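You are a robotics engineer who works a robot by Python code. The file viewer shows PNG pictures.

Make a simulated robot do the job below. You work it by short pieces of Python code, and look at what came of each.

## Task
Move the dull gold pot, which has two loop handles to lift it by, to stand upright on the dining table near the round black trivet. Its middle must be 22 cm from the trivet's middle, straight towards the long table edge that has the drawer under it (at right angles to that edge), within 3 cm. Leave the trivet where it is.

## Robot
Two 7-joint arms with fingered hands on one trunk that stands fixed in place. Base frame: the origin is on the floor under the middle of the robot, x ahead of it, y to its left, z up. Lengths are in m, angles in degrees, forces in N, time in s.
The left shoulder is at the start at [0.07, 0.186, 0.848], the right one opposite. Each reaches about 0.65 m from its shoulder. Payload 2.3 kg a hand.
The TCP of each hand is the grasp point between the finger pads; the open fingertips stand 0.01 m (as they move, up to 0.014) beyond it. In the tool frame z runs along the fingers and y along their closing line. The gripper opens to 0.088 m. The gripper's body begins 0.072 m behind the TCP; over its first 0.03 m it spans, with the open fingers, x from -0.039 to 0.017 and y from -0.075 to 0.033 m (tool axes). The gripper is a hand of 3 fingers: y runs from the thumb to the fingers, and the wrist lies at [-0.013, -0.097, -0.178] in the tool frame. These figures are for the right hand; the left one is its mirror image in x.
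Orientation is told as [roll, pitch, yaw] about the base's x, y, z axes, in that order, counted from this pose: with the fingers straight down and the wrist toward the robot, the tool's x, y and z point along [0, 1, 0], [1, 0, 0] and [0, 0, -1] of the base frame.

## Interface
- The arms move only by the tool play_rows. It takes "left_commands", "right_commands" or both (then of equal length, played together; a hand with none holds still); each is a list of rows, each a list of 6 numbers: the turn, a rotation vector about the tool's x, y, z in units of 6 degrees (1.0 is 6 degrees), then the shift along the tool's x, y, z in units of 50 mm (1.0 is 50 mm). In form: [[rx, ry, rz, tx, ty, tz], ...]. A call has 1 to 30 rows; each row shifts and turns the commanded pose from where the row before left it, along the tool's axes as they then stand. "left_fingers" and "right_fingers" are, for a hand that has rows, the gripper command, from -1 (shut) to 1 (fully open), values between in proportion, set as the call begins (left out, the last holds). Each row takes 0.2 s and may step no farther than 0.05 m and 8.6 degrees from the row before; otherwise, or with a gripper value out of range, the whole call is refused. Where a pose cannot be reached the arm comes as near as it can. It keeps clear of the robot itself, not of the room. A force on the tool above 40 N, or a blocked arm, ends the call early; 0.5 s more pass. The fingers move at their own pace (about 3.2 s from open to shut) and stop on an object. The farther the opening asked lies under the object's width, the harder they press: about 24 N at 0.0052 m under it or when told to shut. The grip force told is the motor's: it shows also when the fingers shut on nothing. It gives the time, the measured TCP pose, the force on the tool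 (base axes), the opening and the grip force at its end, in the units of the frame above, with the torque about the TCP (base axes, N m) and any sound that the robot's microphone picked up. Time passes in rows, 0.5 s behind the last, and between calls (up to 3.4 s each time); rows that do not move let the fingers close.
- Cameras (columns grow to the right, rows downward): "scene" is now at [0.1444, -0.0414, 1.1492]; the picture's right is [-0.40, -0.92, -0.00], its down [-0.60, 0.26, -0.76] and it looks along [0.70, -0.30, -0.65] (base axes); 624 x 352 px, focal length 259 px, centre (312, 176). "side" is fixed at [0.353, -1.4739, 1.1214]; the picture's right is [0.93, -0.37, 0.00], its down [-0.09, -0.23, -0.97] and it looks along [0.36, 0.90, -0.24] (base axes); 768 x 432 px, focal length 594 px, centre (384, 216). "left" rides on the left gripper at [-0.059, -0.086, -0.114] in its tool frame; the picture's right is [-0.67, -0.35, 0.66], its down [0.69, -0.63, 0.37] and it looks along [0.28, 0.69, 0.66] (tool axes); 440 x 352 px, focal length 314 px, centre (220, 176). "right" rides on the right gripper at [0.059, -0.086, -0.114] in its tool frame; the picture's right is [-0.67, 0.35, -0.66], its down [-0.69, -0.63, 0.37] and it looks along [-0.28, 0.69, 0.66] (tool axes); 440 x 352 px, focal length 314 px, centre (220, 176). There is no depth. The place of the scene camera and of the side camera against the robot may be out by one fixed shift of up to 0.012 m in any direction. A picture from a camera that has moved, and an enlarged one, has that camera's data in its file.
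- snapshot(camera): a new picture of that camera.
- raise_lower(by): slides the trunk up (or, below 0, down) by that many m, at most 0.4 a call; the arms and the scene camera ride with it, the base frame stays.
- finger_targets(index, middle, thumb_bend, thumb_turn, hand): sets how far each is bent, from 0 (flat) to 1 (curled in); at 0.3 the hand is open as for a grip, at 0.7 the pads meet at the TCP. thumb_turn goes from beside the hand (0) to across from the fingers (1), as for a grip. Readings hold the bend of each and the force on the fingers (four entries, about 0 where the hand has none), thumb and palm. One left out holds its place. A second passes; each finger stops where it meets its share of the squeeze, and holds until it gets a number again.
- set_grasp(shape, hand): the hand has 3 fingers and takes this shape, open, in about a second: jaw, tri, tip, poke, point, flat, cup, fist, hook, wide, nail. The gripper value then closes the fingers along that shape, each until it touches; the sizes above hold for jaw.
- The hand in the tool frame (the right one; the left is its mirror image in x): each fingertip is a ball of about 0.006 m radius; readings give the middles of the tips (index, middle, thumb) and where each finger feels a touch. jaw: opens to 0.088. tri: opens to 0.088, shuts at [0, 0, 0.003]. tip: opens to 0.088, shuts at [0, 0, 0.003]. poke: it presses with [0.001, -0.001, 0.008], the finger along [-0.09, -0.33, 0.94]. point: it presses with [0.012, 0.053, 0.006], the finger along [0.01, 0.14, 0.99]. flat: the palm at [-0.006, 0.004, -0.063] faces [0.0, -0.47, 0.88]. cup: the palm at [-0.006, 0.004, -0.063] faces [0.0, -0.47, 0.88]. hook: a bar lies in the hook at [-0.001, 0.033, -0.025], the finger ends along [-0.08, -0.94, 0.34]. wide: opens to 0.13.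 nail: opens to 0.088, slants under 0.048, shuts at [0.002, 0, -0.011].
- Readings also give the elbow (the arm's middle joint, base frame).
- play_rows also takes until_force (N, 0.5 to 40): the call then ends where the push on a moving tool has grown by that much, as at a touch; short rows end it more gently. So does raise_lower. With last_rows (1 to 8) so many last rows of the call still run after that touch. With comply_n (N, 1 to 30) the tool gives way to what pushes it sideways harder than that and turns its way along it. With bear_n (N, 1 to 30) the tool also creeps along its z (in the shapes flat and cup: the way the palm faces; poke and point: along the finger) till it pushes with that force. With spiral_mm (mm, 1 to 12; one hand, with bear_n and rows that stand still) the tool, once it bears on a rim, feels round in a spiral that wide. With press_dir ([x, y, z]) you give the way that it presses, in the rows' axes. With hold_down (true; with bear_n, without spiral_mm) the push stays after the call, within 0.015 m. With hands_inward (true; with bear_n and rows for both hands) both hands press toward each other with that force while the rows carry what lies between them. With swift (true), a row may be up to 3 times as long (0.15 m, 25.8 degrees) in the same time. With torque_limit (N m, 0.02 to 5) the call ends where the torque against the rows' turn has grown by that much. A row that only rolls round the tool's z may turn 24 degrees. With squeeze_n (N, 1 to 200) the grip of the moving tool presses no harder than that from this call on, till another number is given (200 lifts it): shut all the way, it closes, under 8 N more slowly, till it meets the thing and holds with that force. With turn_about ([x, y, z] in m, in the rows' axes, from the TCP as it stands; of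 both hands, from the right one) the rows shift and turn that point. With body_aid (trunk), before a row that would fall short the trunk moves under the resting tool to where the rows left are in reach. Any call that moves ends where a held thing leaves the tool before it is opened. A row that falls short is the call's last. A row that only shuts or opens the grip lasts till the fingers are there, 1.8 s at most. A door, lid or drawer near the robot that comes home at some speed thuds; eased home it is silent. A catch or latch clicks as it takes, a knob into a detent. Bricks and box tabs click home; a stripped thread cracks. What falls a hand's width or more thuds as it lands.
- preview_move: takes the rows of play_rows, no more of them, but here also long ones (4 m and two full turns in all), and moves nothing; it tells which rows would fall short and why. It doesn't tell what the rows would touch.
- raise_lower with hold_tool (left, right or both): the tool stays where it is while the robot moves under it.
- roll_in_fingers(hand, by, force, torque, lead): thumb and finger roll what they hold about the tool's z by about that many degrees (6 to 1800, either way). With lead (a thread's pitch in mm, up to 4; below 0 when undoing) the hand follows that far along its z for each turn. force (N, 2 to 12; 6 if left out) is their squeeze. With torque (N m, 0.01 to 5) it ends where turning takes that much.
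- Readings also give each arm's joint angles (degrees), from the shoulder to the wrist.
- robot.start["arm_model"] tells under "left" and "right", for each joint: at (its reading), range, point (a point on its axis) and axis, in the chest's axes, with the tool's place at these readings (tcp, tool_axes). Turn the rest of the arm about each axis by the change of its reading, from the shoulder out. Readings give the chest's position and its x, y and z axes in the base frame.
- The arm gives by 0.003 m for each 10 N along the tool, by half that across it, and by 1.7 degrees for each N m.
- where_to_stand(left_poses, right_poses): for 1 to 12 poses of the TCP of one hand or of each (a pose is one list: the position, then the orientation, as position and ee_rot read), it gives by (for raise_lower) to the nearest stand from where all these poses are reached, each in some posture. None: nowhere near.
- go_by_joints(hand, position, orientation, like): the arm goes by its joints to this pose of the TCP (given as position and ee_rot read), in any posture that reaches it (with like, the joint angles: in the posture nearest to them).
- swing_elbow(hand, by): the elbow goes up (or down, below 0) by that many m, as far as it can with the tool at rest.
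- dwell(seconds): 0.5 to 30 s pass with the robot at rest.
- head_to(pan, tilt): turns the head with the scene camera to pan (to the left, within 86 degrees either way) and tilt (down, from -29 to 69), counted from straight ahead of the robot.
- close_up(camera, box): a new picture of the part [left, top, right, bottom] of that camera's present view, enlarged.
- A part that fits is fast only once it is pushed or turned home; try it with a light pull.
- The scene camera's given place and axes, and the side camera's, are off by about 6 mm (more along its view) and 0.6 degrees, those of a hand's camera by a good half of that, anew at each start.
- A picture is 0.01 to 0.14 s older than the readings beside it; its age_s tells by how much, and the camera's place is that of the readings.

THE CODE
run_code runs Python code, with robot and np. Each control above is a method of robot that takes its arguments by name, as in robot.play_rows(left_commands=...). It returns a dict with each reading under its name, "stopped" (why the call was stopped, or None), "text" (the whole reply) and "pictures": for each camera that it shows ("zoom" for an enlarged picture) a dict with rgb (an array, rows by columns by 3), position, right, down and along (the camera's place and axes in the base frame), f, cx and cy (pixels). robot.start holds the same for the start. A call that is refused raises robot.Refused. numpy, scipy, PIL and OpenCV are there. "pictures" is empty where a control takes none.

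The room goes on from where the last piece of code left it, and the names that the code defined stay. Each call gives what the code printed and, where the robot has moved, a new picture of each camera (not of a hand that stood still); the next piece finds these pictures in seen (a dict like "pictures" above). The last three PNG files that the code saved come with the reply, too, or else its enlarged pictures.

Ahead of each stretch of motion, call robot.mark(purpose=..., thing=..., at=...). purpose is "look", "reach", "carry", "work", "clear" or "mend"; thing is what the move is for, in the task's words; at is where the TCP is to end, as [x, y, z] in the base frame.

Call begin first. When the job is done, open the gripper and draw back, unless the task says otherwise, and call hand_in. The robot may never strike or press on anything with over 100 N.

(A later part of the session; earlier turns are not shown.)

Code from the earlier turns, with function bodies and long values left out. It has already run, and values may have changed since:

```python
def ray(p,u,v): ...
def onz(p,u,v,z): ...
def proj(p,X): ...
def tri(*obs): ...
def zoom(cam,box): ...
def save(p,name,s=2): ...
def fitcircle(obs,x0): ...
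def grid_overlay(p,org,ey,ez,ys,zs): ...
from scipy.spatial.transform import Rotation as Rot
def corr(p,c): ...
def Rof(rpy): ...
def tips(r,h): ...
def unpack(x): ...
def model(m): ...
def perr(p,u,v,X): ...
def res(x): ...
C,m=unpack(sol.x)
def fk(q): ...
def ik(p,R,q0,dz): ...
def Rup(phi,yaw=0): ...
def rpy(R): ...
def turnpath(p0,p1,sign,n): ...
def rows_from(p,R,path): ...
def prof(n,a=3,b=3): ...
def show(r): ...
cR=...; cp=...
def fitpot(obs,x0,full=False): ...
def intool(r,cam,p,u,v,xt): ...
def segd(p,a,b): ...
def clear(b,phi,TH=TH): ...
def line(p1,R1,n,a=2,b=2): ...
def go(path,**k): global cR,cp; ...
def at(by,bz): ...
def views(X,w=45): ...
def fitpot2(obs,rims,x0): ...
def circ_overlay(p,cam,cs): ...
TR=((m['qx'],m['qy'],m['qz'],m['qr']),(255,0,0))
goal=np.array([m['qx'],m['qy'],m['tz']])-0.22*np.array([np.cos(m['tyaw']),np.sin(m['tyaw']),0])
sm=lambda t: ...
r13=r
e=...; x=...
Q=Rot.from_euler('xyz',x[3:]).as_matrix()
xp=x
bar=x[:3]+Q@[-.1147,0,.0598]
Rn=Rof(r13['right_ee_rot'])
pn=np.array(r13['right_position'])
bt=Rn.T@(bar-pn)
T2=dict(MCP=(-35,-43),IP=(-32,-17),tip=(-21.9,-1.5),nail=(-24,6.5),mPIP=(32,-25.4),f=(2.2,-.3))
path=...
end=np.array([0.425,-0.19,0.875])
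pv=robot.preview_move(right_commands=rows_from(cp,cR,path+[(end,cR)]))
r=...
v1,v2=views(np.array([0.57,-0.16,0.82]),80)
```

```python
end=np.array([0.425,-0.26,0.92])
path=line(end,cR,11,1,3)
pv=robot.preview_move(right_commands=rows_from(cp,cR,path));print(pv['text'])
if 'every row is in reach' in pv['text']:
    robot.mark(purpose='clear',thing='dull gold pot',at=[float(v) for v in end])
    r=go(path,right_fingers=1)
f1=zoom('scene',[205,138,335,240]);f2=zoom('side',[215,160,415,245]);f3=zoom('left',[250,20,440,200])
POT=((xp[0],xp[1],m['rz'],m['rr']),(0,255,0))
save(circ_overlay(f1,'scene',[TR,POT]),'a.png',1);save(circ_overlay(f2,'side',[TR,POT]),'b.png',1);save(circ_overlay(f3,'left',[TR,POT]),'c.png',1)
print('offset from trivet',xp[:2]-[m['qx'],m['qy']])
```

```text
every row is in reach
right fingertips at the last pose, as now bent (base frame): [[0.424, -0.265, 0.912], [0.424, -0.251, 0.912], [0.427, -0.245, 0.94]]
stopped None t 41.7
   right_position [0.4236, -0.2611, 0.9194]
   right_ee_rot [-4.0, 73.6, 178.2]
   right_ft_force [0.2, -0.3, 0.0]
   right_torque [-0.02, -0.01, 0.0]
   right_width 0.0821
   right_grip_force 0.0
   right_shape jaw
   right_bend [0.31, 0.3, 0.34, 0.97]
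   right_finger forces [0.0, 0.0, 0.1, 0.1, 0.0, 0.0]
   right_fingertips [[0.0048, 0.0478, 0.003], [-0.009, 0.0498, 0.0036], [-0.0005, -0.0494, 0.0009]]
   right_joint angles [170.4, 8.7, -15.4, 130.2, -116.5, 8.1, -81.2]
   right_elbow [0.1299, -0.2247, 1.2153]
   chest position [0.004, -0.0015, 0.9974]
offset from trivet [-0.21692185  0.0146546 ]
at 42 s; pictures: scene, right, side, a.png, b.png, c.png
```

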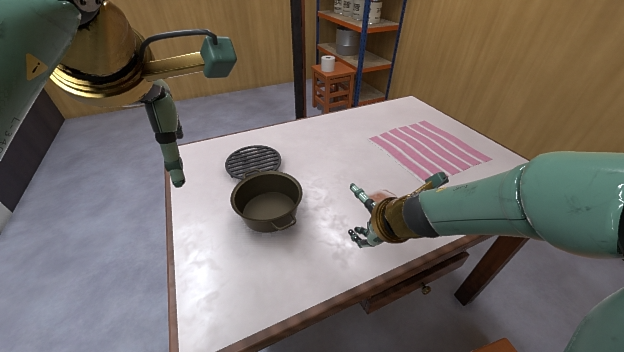

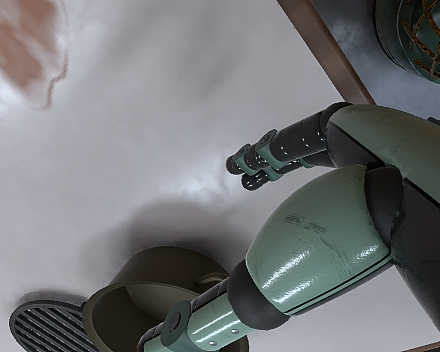

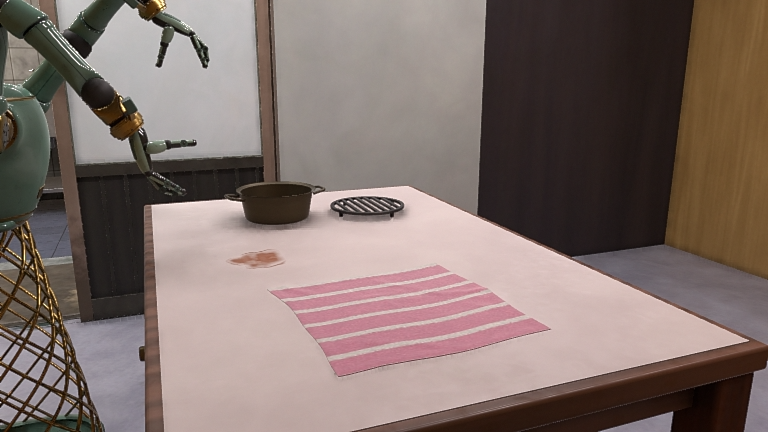

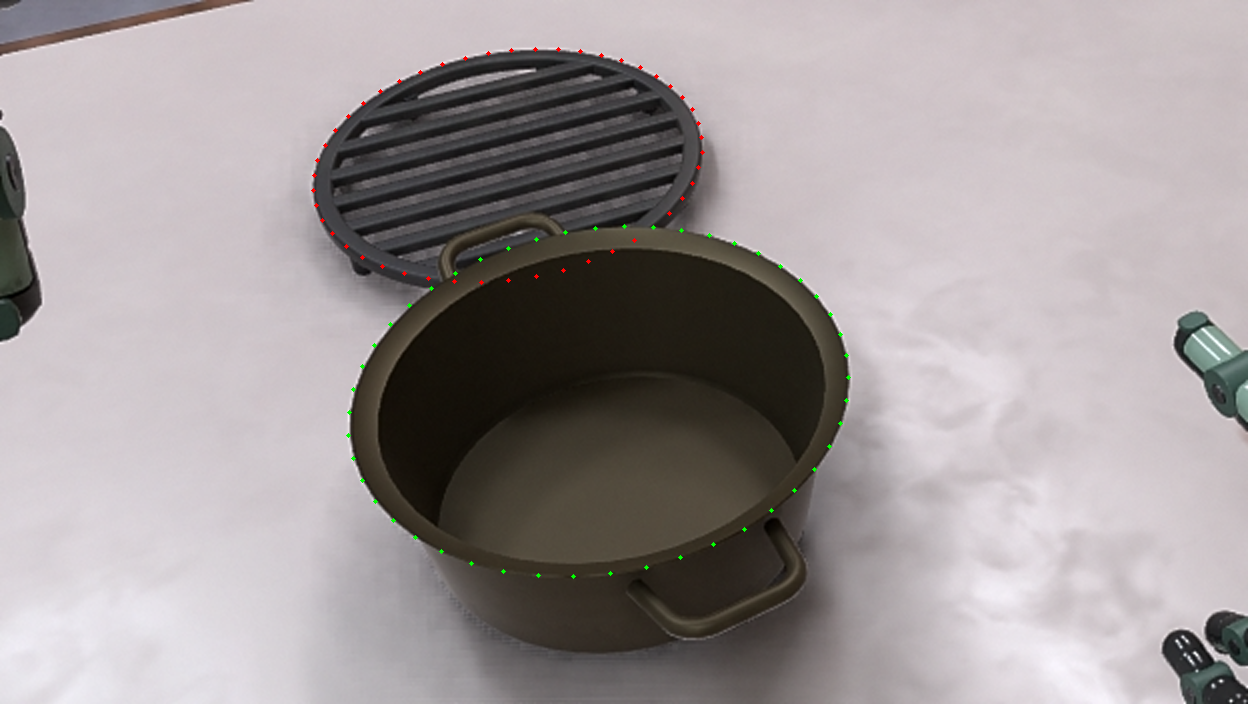

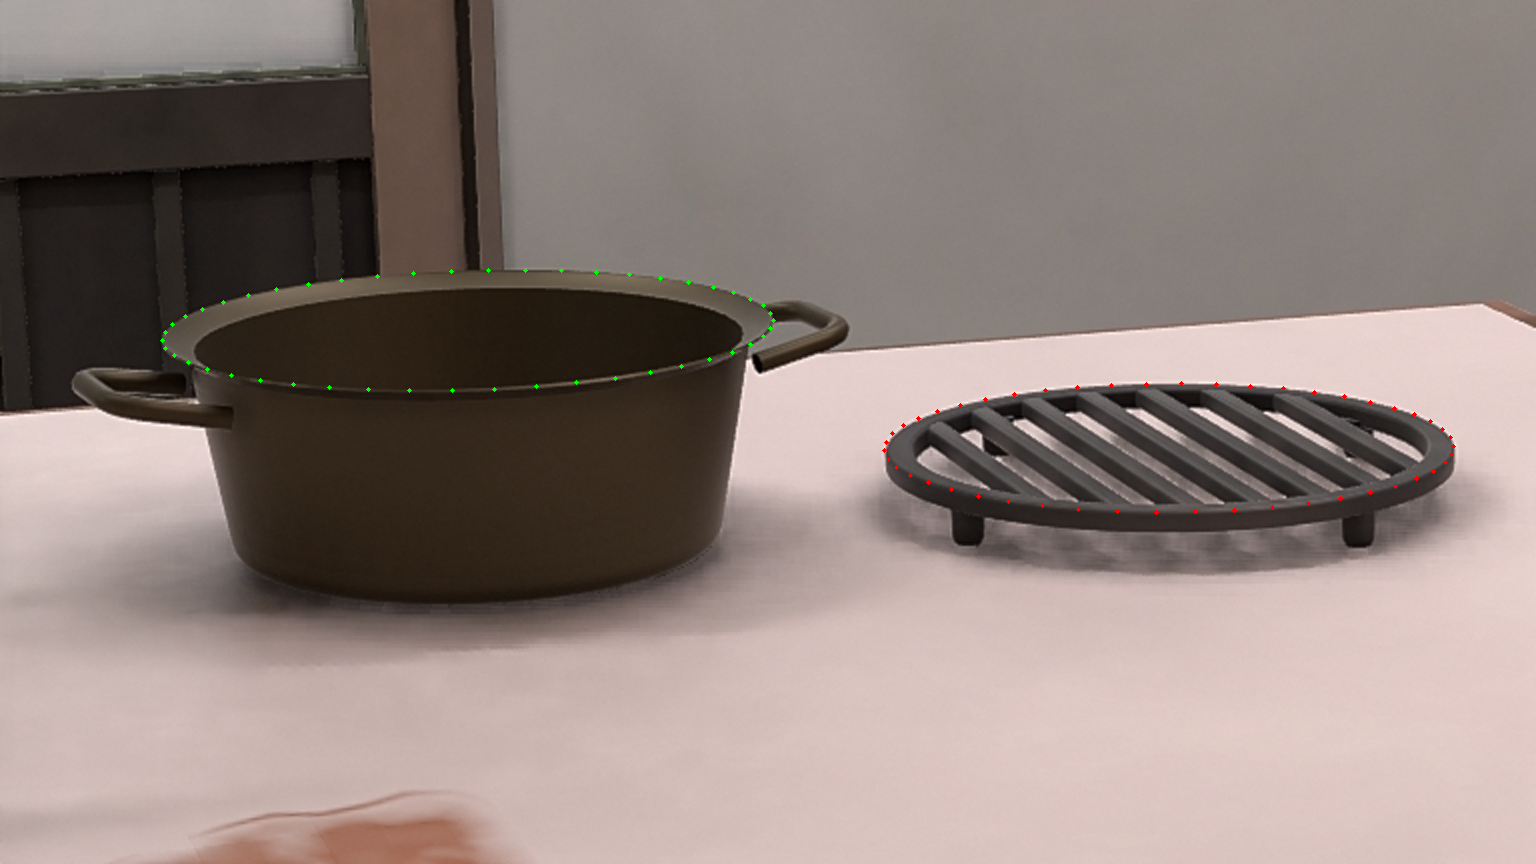

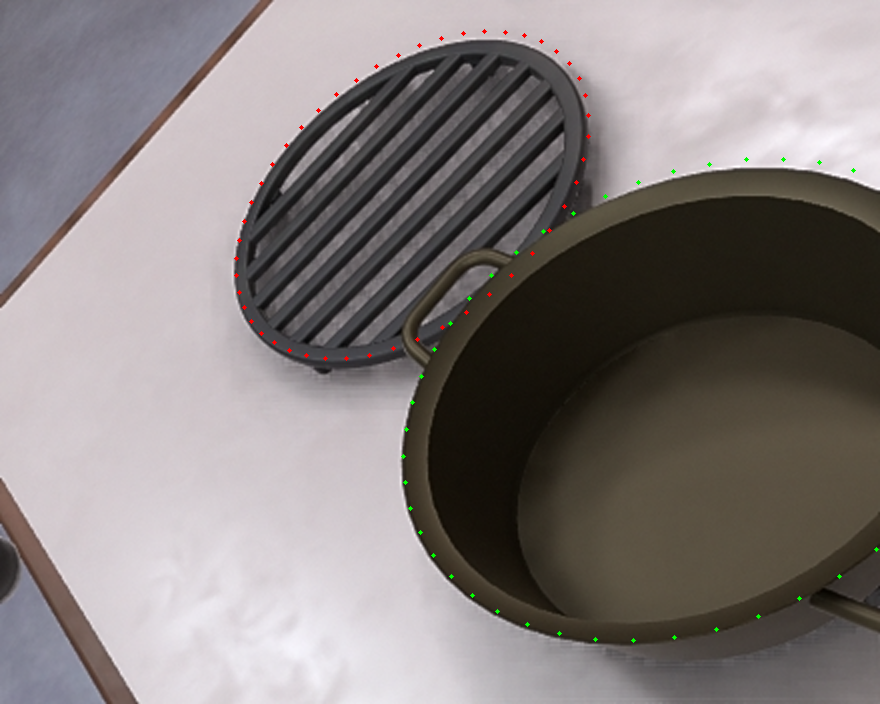

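Request:
hand_in()

```text
Handed in.
```

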